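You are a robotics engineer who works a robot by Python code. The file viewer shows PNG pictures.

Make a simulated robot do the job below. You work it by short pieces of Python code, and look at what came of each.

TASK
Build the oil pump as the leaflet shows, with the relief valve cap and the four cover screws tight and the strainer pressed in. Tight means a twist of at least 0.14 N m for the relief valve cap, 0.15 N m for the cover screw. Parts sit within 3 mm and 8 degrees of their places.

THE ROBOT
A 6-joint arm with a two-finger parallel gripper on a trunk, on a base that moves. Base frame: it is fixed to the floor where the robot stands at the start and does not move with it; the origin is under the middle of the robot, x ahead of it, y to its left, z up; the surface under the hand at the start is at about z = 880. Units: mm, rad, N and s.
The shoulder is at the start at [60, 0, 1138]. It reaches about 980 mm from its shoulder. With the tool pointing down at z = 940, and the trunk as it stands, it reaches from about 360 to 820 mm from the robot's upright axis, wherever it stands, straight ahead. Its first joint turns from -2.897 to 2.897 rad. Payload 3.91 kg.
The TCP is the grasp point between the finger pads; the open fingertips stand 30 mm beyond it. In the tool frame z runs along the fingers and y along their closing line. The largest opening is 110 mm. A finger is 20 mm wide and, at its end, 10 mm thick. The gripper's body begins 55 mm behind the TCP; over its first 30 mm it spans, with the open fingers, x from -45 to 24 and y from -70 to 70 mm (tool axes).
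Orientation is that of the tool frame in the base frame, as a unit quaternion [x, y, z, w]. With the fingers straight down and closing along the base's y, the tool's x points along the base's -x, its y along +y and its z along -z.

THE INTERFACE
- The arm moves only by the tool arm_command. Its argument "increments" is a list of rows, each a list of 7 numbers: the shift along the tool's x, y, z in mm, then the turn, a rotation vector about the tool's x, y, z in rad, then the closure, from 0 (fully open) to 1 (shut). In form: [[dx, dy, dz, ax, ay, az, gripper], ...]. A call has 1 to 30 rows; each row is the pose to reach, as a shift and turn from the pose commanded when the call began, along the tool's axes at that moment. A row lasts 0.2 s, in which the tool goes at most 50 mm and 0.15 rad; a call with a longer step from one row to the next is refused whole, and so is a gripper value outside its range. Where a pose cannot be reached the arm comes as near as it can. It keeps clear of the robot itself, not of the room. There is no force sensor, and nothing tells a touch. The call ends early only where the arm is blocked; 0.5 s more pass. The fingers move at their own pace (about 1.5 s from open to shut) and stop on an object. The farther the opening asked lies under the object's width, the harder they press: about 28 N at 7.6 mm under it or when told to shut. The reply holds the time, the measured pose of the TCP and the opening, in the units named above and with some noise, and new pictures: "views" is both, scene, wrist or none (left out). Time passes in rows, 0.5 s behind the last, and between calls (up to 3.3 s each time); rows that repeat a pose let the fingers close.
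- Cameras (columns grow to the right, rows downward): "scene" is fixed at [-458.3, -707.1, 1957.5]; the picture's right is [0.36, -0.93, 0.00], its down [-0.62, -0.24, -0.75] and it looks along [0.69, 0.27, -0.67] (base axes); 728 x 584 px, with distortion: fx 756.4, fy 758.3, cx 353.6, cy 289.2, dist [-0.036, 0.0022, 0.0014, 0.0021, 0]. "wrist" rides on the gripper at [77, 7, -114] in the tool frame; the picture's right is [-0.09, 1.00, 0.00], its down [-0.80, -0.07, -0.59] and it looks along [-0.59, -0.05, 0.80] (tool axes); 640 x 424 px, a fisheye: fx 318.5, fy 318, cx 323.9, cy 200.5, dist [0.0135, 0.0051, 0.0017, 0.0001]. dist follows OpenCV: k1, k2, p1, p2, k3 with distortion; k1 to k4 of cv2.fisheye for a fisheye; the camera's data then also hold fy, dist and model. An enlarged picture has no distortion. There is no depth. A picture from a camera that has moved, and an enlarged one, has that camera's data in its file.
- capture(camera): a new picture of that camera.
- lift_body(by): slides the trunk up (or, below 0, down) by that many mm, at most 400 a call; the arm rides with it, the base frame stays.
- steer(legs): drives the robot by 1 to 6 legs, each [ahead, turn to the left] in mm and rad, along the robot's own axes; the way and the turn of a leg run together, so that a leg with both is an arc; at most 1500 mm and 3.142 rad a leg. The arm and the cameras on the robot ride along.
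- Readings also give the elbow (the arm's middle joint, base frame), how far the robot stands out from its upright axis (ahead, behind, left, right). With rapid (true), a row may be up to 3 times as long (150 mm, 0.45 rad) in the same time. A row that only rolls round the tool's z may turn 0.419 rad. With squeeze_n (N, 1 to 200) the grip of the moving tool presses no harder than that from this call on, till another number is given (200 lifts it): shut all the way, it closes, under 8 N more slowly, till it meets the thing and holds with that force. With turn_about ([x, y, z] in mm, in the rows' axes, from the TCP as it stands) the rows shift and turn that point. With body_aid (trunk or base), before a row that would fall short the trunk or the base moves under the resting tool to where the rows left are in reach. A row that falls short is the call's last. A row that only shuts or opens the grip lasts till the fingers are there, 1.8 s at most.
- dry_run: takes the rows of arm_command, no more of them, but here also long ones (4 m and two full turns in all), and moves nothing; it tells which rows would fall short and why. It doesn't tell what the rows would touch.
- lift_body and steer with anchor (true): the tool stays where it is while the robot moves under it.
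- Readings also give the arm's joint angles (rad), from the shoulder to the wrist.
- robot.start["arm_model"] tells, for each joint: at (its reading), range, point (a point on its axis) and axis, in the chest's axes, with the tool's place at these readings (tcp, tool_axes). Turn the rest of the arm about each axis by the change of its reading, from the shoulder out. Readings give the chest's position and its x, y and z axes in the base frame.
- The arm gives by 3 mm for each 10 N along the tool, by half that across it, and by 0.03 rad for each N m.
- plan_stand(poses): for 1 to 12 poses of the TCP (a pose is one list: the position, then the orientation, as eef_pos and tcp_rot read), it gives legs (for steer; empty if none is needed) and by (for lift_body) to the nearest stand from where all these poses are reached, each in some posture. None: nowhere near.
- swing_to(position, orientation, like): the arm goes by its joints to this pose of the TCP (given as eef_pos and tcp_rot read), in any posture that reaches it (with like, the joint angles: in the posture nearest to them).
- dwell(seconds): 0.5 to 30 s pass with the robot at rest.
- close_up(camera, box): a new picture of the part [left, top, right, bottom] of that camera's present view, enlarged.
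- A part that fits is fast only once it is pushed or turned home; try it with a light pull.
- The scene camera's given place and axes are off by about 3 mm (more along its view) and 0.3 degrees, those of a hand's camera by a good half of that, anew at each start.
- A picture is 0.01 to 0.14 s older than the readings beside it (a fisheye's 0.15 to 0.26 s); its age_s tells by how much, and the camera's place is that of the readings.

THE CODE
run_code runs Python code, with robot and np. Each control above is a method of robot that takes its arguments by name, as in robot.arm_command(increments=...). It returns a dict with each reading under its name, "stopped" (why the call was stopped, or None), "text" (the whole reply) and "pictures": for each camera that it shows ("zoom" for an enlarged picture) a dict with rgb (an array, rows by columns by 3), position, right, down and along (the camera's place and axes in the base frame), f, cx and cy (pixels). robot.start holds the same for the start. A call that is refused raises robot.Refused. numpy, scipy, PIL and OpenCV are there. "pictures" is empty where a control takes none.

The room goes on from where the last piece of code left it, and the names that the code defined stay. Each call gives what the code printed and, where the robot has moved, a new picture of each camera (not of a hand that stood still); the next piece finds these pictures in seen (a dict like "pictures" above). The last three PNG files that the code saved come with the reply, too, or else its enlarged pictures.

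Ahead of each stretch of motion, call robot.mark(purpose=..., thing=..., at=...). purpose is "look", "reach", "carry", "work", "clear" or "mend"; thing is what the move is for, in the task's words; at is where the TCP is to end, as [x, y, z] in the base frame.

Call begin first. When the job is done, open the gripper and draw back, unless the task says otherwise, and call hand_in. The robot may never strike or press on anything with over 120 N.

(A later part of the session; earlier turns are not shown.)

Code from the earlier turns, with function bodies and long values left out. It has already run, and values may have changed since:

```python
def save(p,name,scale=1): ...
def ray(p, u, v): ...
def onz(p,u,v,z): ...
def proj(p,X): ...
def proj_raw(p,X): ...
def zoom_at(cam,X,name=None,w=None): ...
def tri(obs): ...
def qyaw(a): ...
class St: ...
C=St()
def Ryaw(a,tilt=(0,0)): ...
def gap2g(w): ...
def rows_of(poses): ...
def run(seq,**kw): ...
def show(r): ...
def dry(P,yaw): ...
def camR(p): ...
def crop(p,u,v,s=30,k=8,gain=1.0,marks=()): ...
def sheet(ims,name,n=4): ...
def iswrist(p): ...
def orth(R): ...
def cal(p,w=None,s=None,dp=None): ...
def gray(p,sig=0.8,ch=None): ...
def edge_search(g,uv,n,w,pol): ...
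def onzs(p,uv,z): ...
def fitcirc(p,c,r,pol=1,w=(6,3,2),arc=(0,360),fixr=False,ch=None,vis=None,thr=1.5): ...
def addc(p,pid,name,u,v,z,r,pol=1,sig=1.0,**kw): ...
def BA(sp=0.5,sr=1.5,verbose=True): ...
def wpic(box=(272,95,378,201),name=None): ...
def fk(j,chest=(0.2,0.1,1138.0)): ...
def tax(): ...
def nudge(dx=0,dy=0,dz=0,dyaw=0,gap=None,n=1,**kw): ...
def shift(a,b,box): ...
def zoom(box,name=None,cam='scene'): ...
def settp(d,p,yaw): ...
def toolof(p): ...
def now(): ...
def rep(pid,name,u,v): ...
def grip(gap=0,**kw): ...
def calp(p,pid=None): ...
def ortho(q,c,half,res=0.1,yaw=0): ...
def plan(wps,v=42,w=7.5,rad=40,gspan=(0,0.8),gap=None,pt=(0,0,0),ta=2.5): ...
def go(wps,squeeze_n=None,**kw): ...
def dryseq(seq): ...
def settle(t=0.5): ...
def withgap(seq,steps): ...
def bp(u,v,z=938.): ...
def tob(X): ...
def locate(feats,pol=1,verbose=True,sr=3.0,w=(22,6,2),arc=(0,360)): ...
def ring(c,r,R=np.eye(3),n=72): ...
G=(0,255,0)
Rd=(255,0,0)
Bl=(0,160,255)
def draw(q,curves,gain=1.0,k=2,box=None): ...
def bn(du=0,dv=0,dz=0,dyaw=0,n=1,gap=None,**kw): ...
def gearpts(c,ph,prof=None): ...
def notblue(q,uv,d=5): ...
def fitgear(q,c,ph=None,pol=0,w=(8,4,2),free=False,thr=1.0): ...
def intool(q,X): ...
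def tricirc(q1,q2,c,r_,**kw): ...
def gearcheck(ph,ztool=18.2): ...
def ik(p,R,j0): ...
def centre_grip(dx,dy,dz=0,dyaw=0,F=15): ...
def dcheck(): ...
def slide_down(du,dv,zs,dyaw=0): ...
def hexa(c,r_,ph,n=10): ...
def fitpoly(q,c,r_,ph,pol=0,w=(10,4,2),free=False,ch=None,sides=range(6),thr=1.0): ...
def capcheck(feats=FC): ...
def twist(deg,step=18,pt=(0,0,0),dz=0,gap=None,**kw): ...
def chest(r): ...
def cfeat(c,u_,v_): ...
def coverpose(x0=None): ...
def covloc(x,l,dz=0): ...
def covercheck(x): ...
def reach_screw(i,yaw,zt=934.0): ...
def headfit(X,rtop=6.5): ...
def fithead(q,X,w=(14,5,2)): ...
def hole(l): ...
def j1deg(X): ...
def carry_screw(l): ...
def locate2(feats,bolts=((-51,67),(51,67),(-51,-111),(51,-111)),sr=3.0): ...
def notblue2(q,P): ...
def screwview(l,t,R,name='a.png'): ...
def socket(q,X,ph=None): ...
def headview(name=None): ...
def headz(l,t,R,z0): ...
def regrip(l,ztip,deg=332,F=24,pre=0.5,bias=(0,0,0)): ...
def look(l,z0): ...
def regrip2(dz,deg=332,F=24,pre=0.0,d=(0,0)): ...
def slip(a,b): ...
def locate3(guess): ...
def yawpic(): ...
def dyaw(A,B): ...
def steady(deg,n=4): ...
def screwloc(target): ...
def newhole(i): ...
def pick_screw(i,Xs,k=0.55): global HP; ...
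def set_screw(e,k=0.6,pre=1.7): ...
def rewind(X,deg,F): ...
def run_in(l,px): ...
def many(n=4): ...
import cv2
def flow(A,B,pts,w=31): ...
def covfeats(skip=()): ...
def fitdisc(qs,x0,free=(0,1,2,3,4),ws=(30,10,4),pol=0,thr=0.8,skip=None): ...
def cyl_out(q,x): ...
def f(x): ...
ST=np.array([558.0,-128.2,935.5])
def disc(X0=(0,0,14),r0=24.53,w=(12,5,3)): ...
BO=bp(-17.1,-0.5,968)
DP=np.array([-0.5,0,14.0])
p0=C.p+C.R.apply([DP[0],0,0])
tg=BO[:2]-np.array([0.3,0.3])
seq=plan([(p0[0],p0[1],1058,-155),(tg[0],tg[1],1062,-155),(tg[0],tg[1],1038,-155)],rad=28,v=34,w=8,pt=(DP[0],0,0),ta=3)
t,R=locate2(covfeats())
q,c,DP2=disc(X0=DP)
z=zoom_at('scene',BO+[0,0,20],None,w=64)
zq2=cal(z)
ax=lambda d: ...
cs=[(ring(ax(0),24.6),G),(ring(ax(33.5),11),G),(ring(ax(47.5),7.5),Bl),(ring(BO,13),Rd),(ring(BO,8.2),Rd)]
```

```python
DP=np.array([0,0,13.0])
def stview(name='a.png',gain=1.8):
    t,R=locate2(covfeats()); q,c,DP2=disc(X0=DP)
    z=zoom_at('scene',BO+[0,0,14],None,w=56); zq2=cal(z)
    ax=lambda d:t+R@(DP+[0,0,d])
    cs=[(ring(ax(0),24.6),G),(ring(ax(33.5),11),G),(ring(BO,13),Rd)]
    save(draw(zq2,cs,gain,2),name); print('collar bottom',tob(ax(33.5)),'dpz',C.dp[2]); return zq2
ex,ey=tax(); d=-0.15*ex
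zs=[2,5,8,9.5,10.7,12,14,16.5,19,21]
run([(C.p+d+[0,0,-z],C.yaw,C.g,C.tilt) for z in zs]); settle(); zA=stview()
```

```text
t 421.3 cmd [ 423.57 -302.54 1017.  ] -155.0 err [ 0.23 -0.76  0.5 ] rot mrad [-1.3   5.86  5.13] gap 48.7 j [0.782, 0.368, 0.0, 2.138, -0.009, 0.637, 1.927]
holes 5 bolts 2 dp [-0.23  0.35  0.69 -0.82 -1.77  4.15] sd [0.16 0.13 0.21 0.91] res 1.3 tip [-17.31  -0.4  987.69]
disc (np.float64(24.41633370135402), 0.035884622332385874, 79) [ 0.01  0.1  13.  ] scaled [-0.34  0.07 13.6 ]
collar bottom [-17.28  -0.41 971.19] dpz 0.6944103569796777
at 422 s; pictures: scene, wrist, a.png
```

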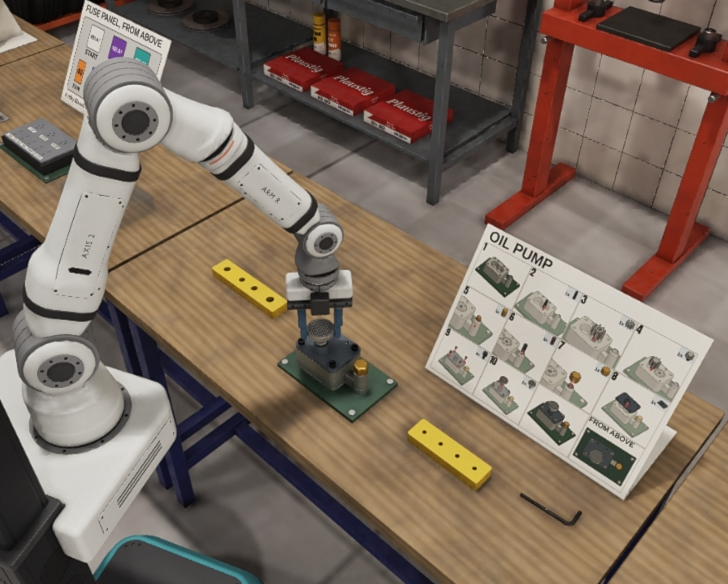

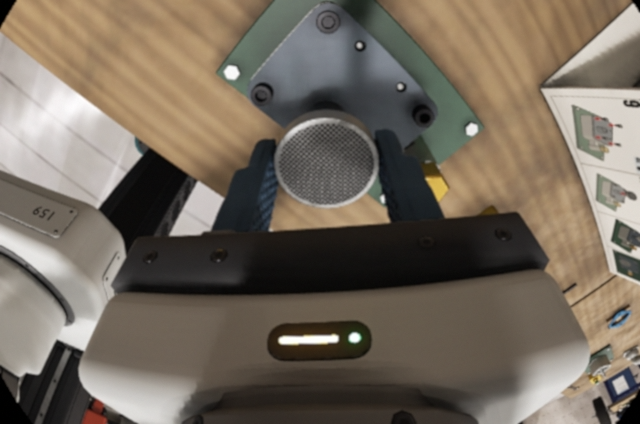

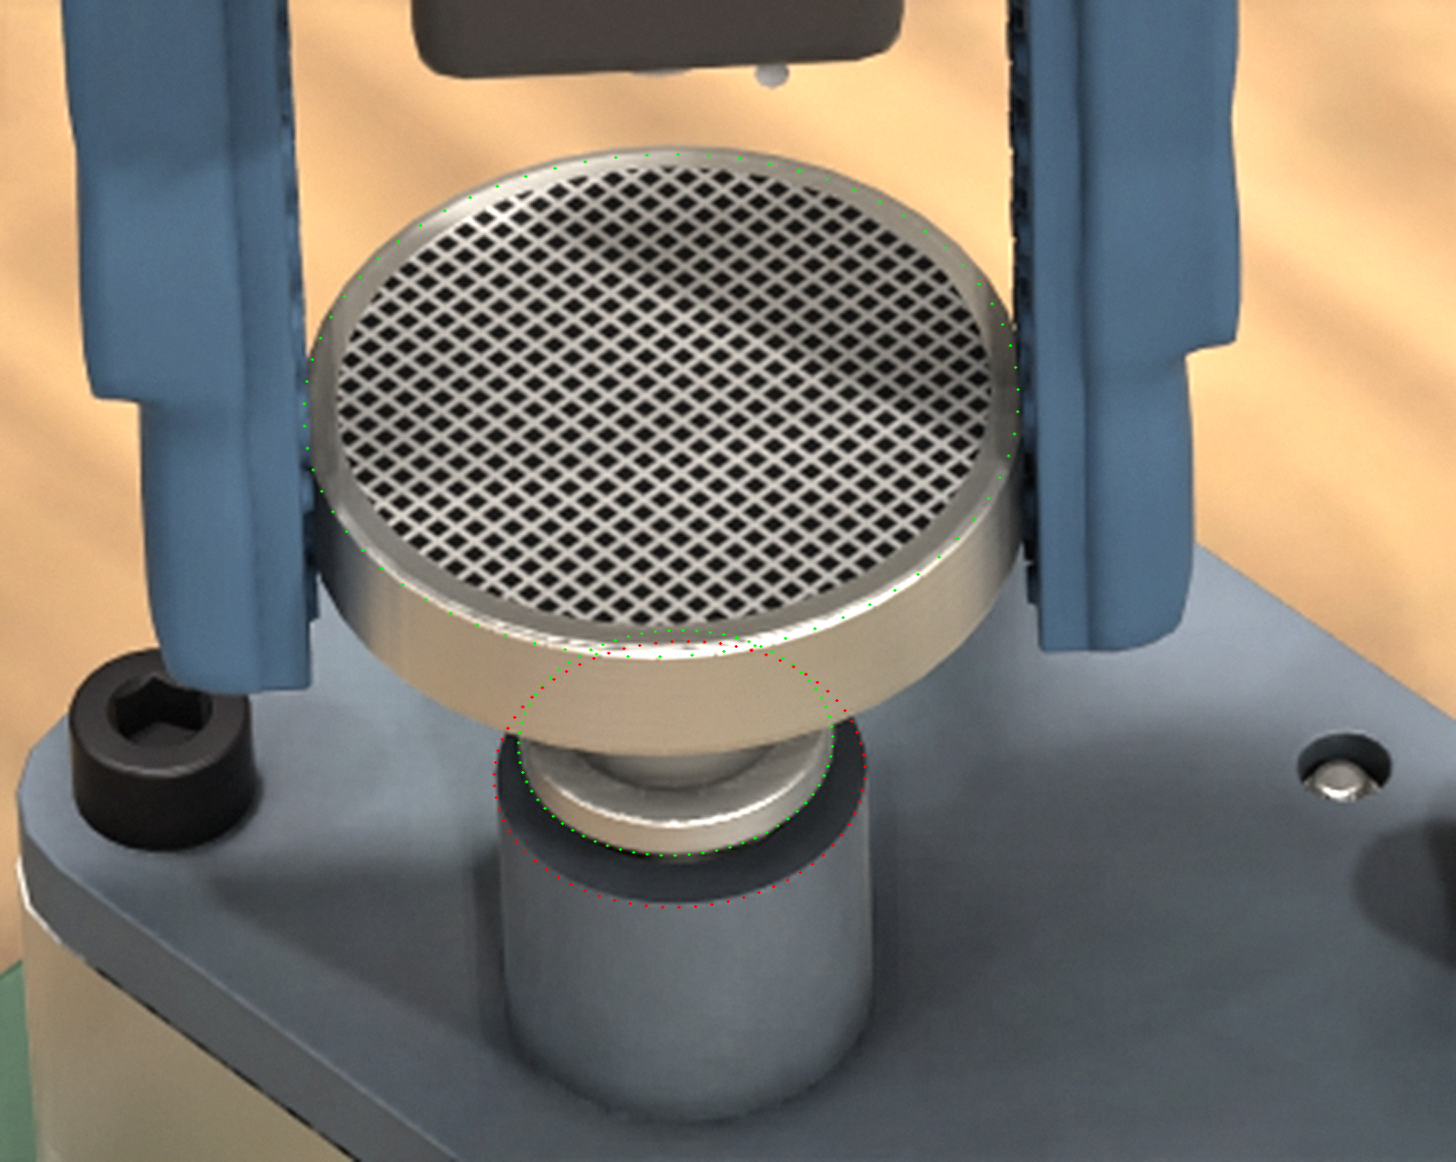

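```python
robot.mark(purpose='work',thing='strainer',at=[float(C.p[0]),float(C.p[1]),1013.5])
zs=[0.8,2,3.5,5,6.5,8,9.5,10.5]
run([(C.p+[0,0,-z],C.yaw,1.0,C.tilt) for z in zs],squeeze_n=200); settle(); zB=stview()
```

```text
t 423.4 cmd [ 423.57 -302.54 1006.5 ] -155.0 err [-0.47 -1.16  9.4 ] rot mrad [-1.09 -4.34  5.13] gap 48.7 j [0.785, 0.375, 0.0, 2.14, 0.002, 0.625, 1.913]
holes 1 bolts 0 dp [-0.88 -1.1   0.26 -0.25  0.15 -0.22] sd [0.24 0.34 1.49 2.99] res 0.0 tip [-17.41  -1.99 976.76]
disc (np.float64(24.433025333701327), 0.029028910933863727, 76) [-0.06  0.1  13.  ] scaled [-0.37  0.07 13.51]
collar bottom [-17.41  -2.   960.26] dpz 0.2564775832651306
at 424 s; pictures: scene, wrist, a.png
```

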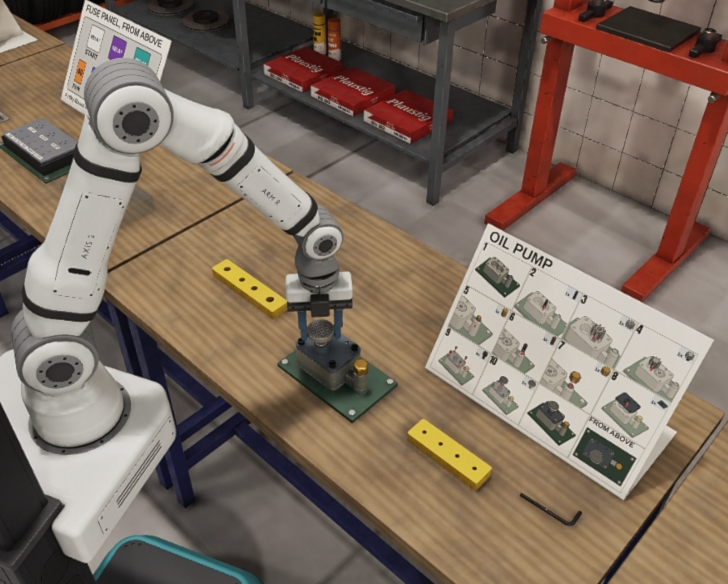

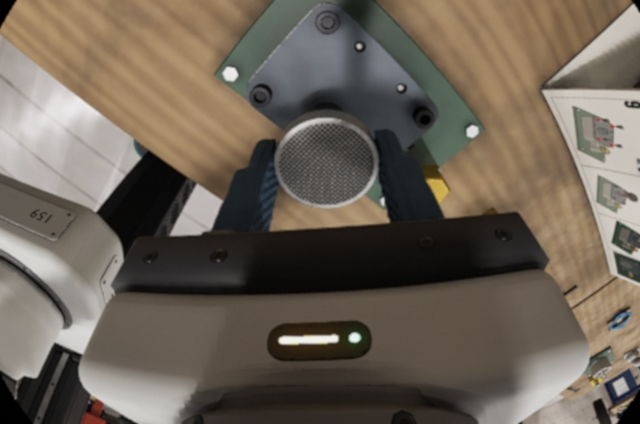

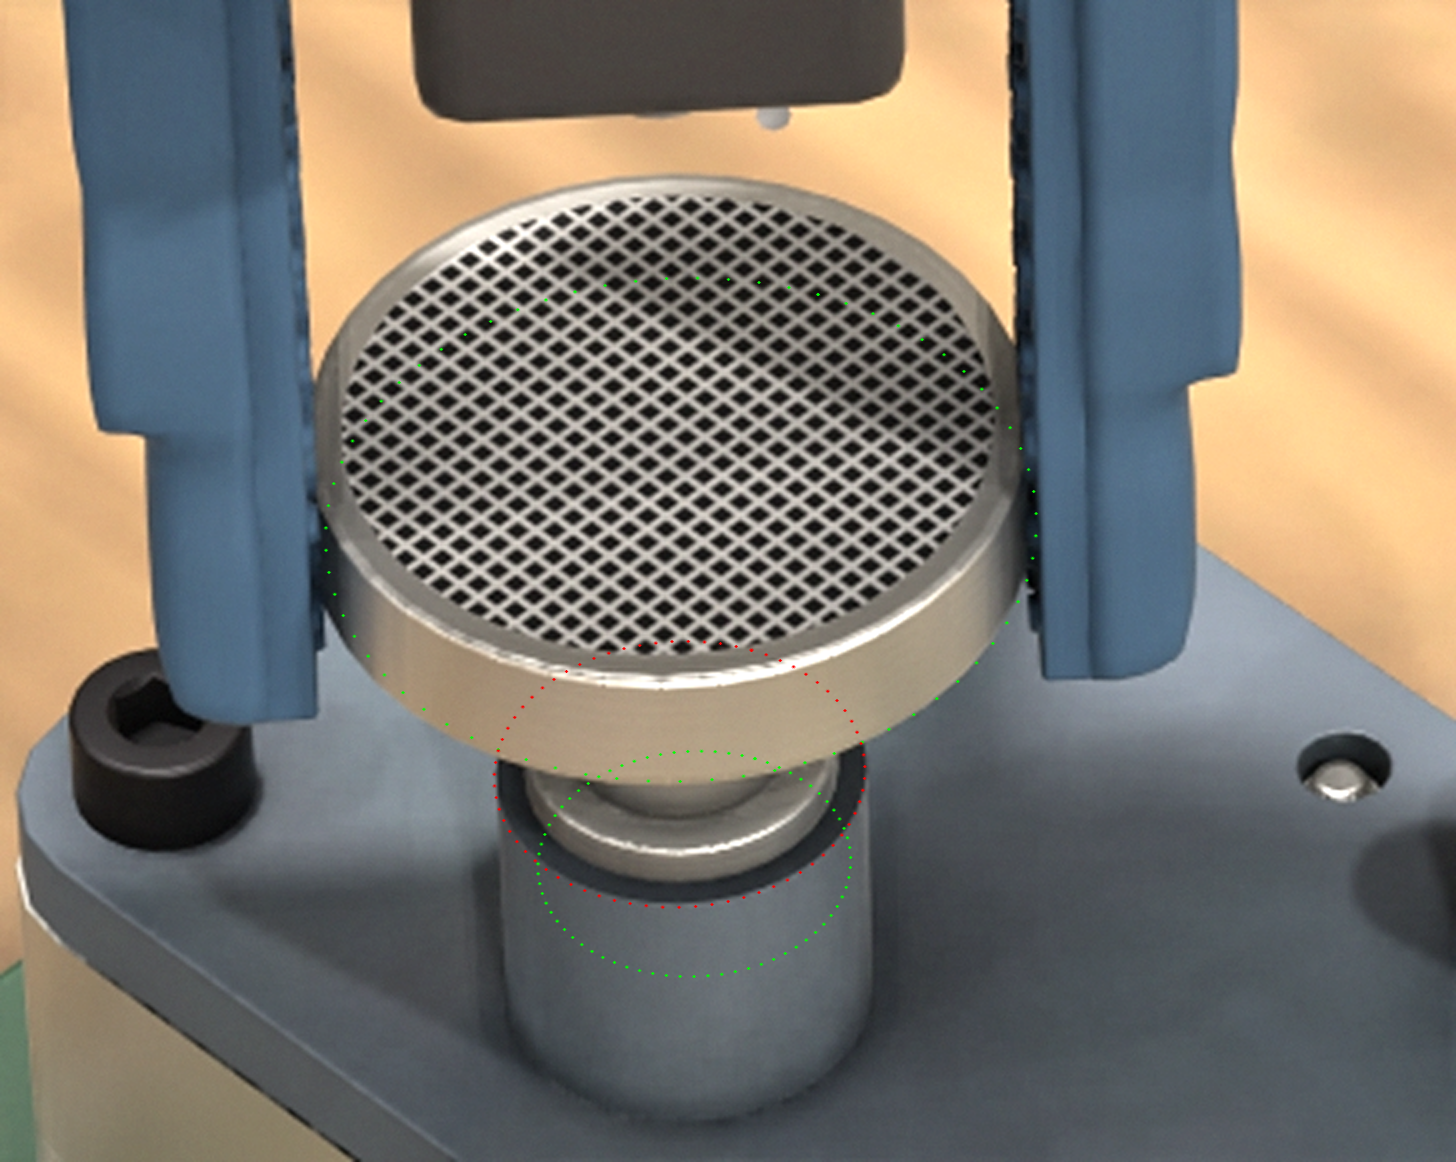

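```python
run([(np.r_[C.p[:2],z],C.yaw,1.0,C.tilt) for z in (1009,1012,1014.5,1016,1016.7)]); settle(); zC=stview()
def ncc(a,b,box):
    l_,t_,r_,b_=box; A_=gray(a,1)[t_:b_,l_:r_].astype(np.float32); B_=gray(b,1).astype(np.float32)
    m=cv2.matchTemplate(B_,A_,cv2.TM_CCOEFF_NORMED); y,x=np.unravel_index(m.argmax(),m.shape)
    sy=0.5*(m[y-1,x]-m[y+1,x])/(m[y-1,x]-2*m[y,x]+m[y+1,x]); return x-l_,round(float(y-t_+sy),2),round(float(m.max()),3)
for nm,bx in dict(disc=(160,80,520,380),collar=(290,395,390,440),screw=(35,370,130,430),fingerL=(40,190,160,330)).items(): print(nm,ncc(zB,zC,bx),'(5.05 px per mm)')
```

```text
t 425.2 cmd [ 423.57 -302.54 1016.7 ] -155.0 err [-0.37 -1.26 -0.8 ] rot mrad [-1.09 -4.34  5.13] gap 48.7 j [0.787, 0.37, 0.0, 2.143, 0.003, 0.625, 1.911]
holes 4 bolts 2 dp [-0.34  0.04 -1.46 -0.02 -6.53  4.26] sd [0.2  0.14 0.23 1.01] res 1.6 tip [-17.17  -0.65 985.24]
disc (np.float64(24.43395934412422), 0.028000791051351115, 75) [-0.07  0.1  13.  ] scaled [-0.37  0.08 13.51]
collar bottom [-17.07  -0.61 968.74] dpz -1.4635270864866463
disc (np.int64(0), -0.21, 0.993) (5.05 px per mm)
collar (np.int64(0), -0.07, 0.997) (5.05 px per mm)
screw (np.int64(0), 0.0, 1.0) (5.05 px per mm)
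fingerL (np.int64(0), -0.27, 0.998) (5.05 px per mm)
at 426 s; pictures: scene, wrist, a.png
```

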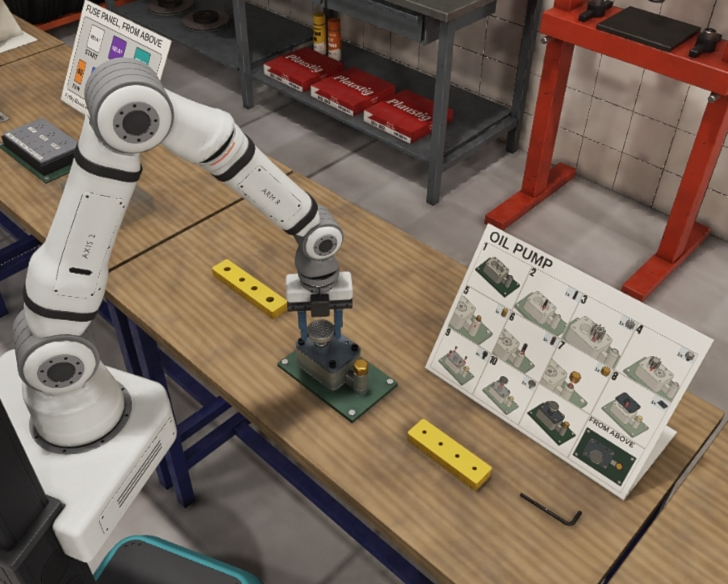

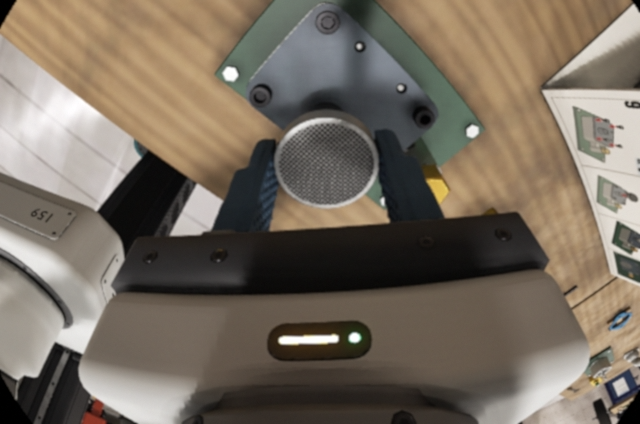

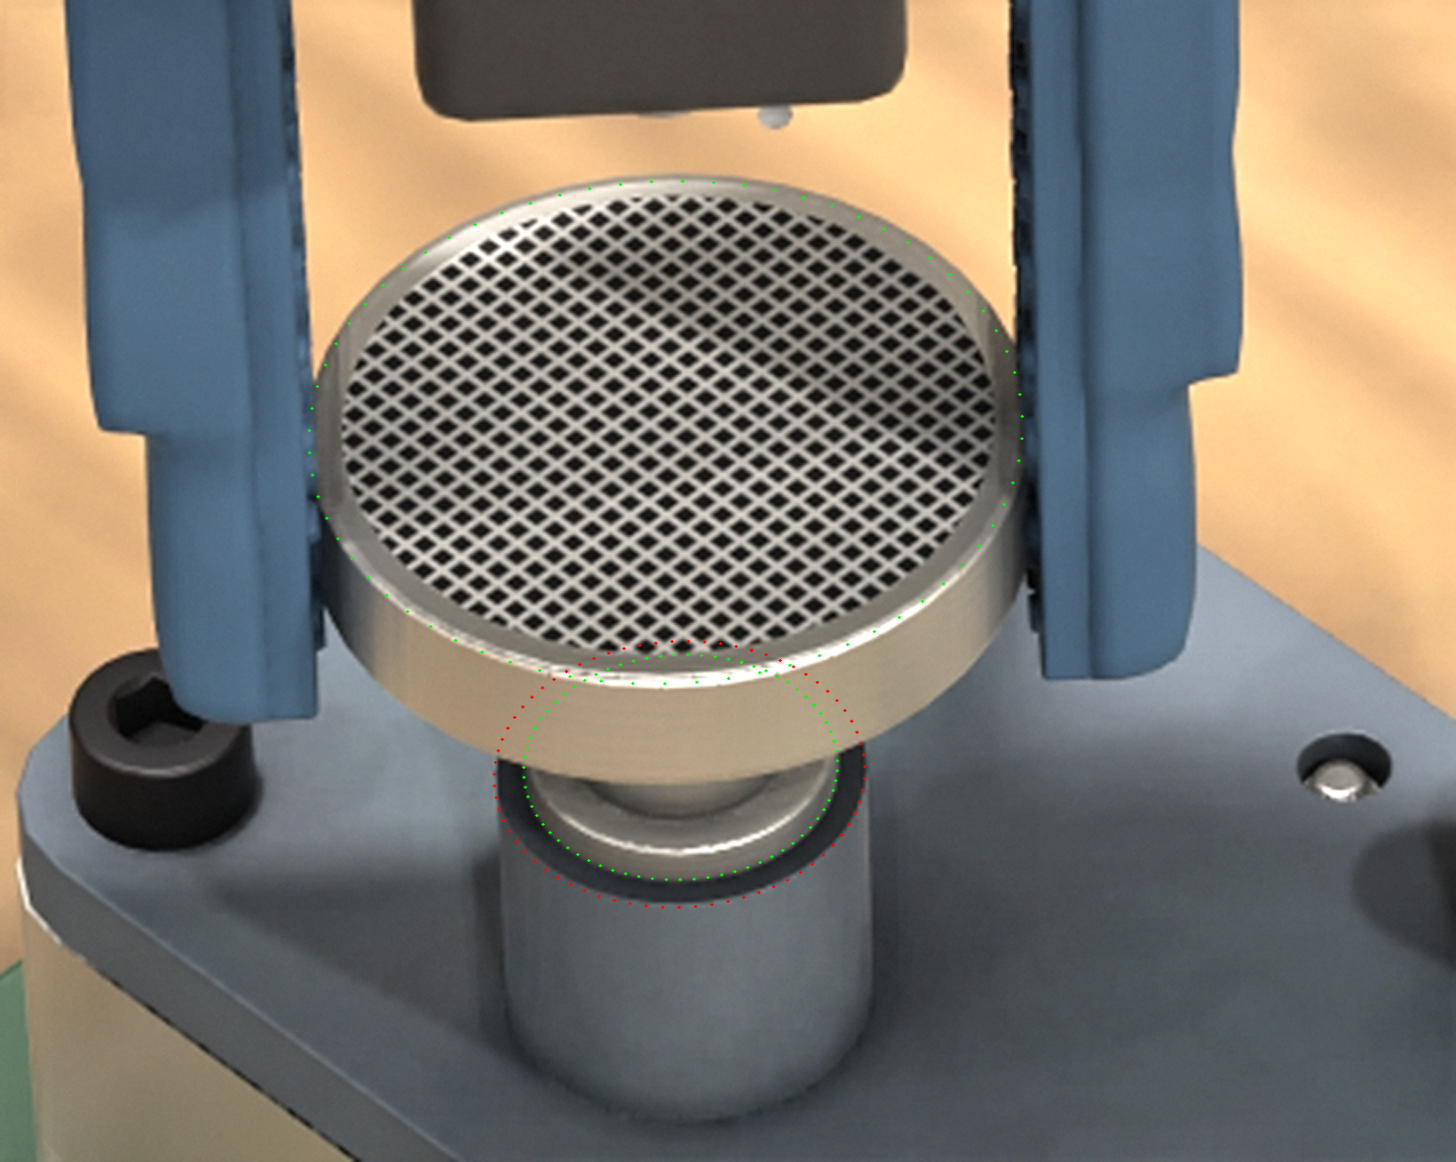

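```python
robot.mark(purpose='clear',thing='strainer',at=[400,-240,1130])
grip(66)
p0=C.p.copy()
go([(p0[0],p0[1],1085,C.yaw),(400,-240,1130,C.yaw)],rad=30,v=36); settle()
z1=zoom_at('scene',BO+[0,0,8],None,w=40); z2=zoom_at('scene',bp(0,-25,945),None,w=125)
save(draw(cal(z1),[],1.8,2),'a.png'); save(draw(cal(z2),[],1.6,2),'b.png')
```

```text
t 426.5 cmd [ 423.57 -302.54 1016.7 ] -155.0 err [-0.17 -0.66  0.4 ] rot mrad [ 1.3  -5.86  5.13] gap 65.7 j [0.785, 0.367, 0.0, 2.14, 0.003, 0.634, 1.911]
t 428.4 cmd [ 400. -240. 1130.] -155.0 err [ 0.3 -1.8  1.3] rot mrad [-1.09 -4.34  5.13] gap 65.7 j [0.71, 0.044, 0.0, 2.197, 0.002, 0.899, 1.99]
at 429 s; pictures: scene, wrist, a.png, b.png
```

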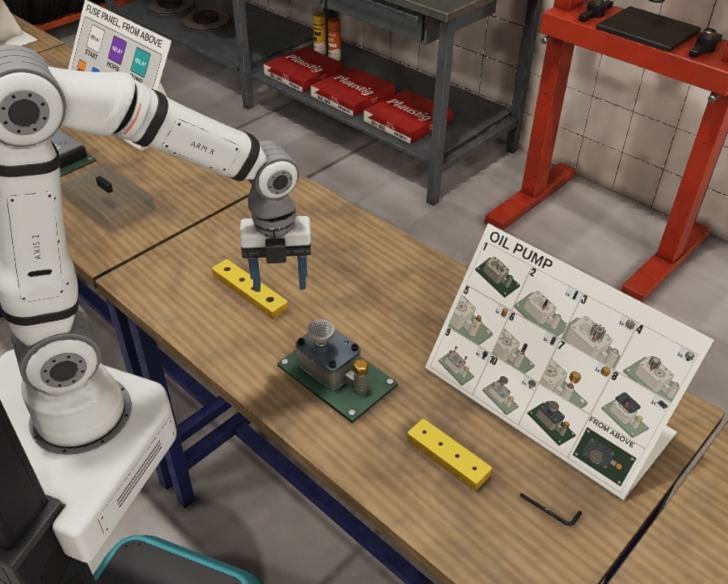

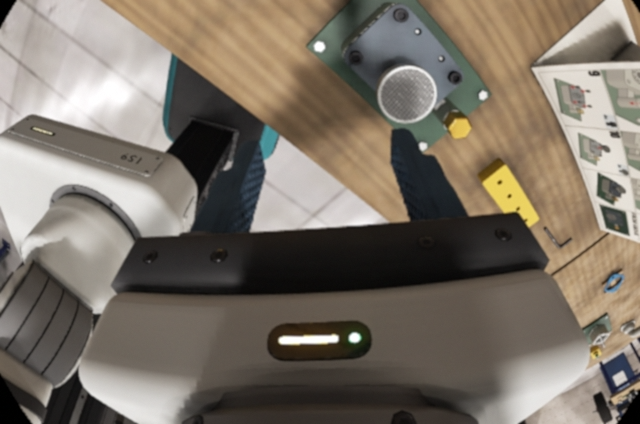

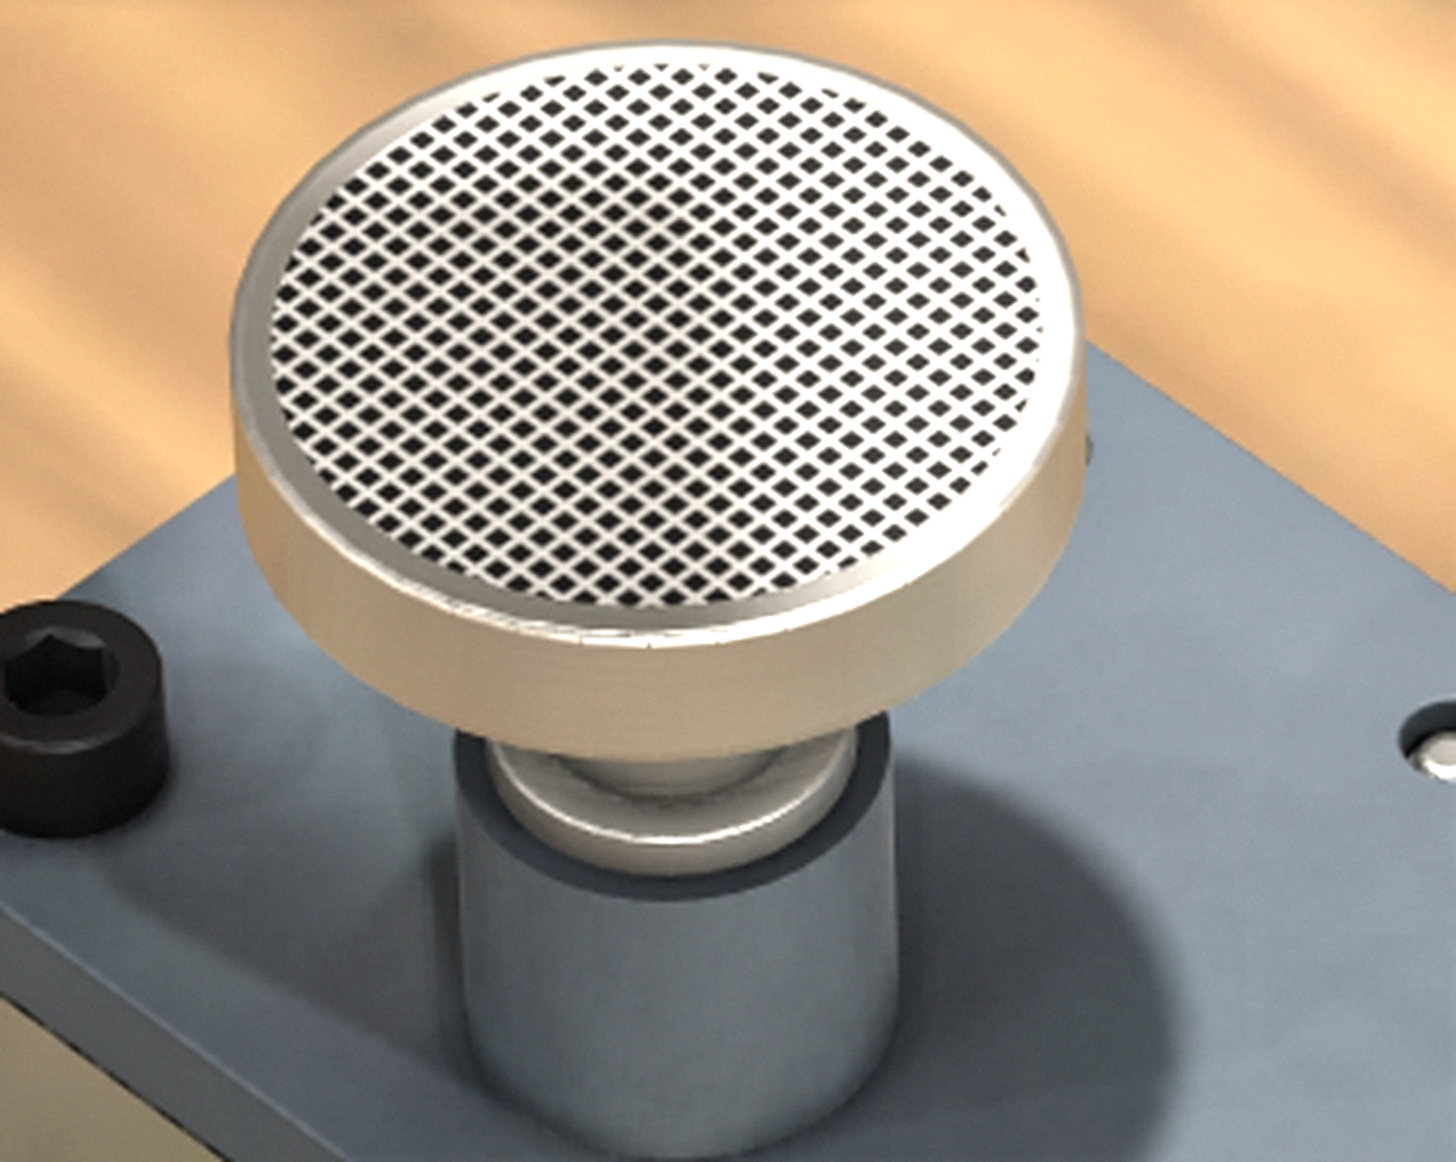

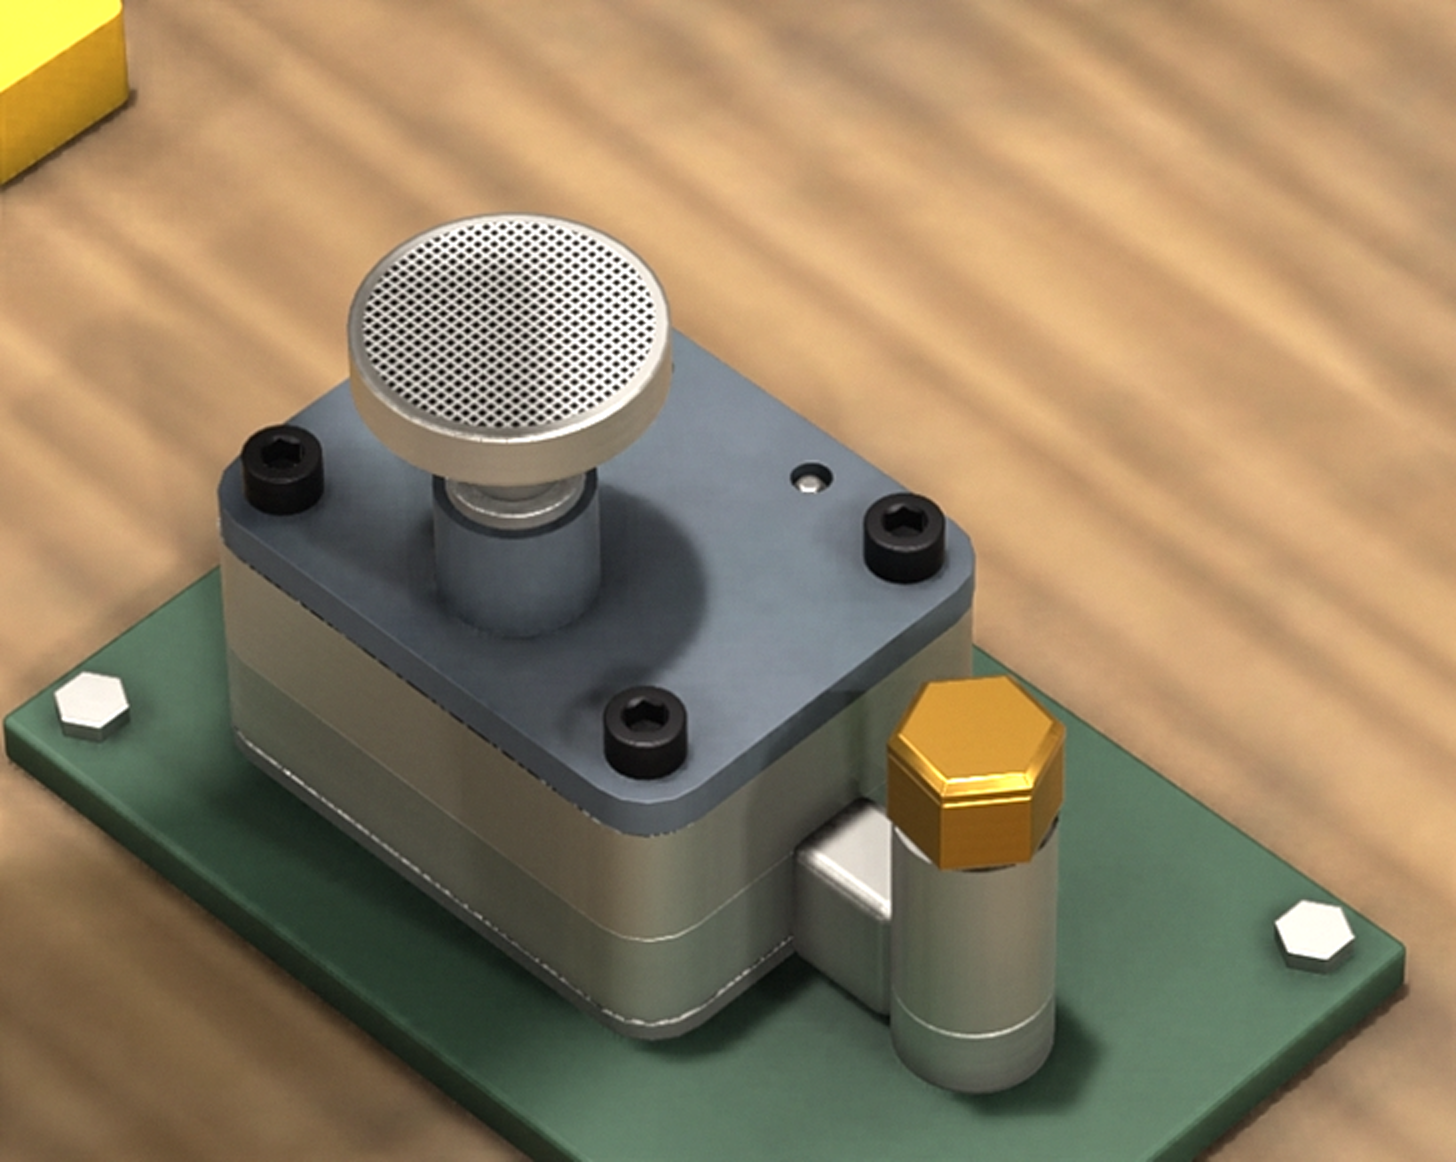

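```python
p=zoom([325,0,485,150],None,'wrist'); save(draw(p,[],1.5,1),'a.png')
s0=robot.start['pictures']['scene']['rgb']; s1=robot.capture(camera='scene')['pictures']['scene']['rgb']
save(np.hstack([s0,s1]),'b.png')
print(C.r['finger_gap'],C.r['eef_pos'])
```

```text
65.7 [400.3, -241.9, 1131.2]
at 429 s; pictures: a.png, b.png
```

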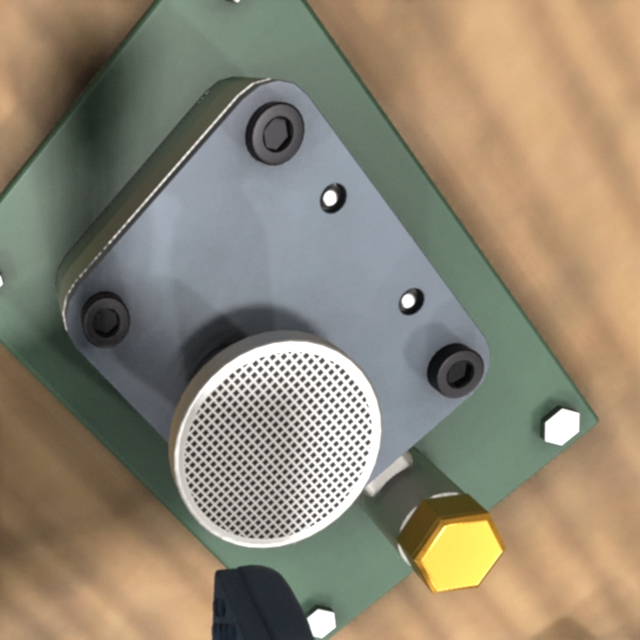

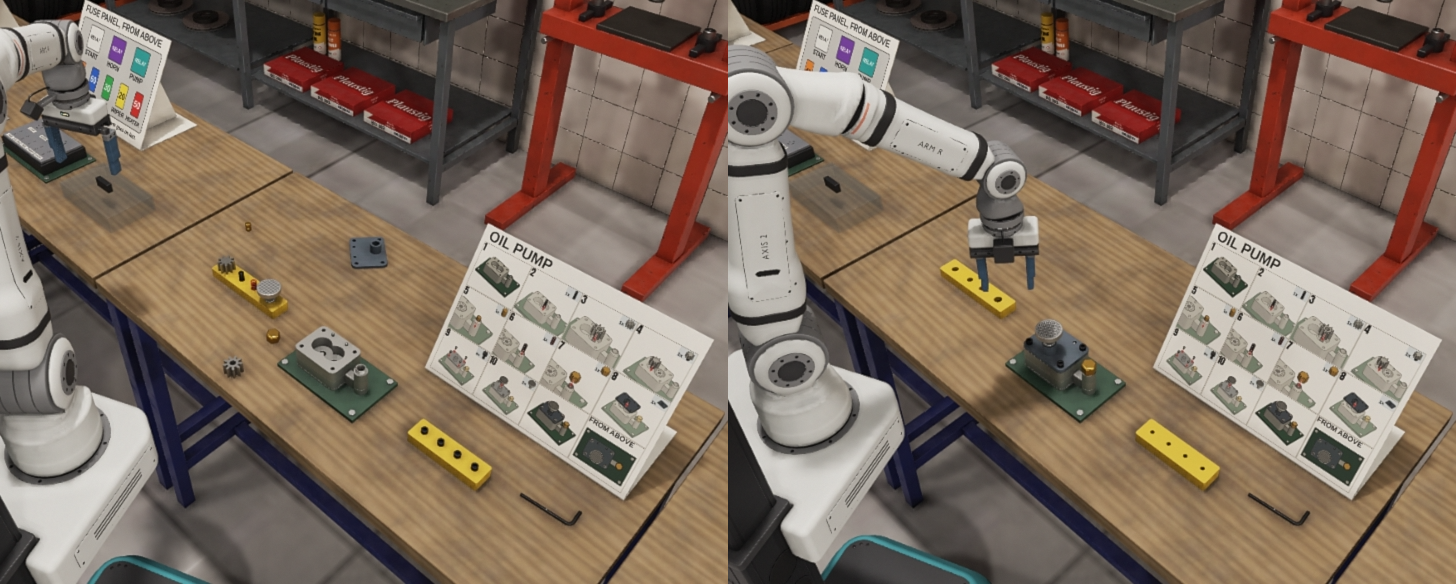

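Request:
hand_in()

```text
Handed in.
```

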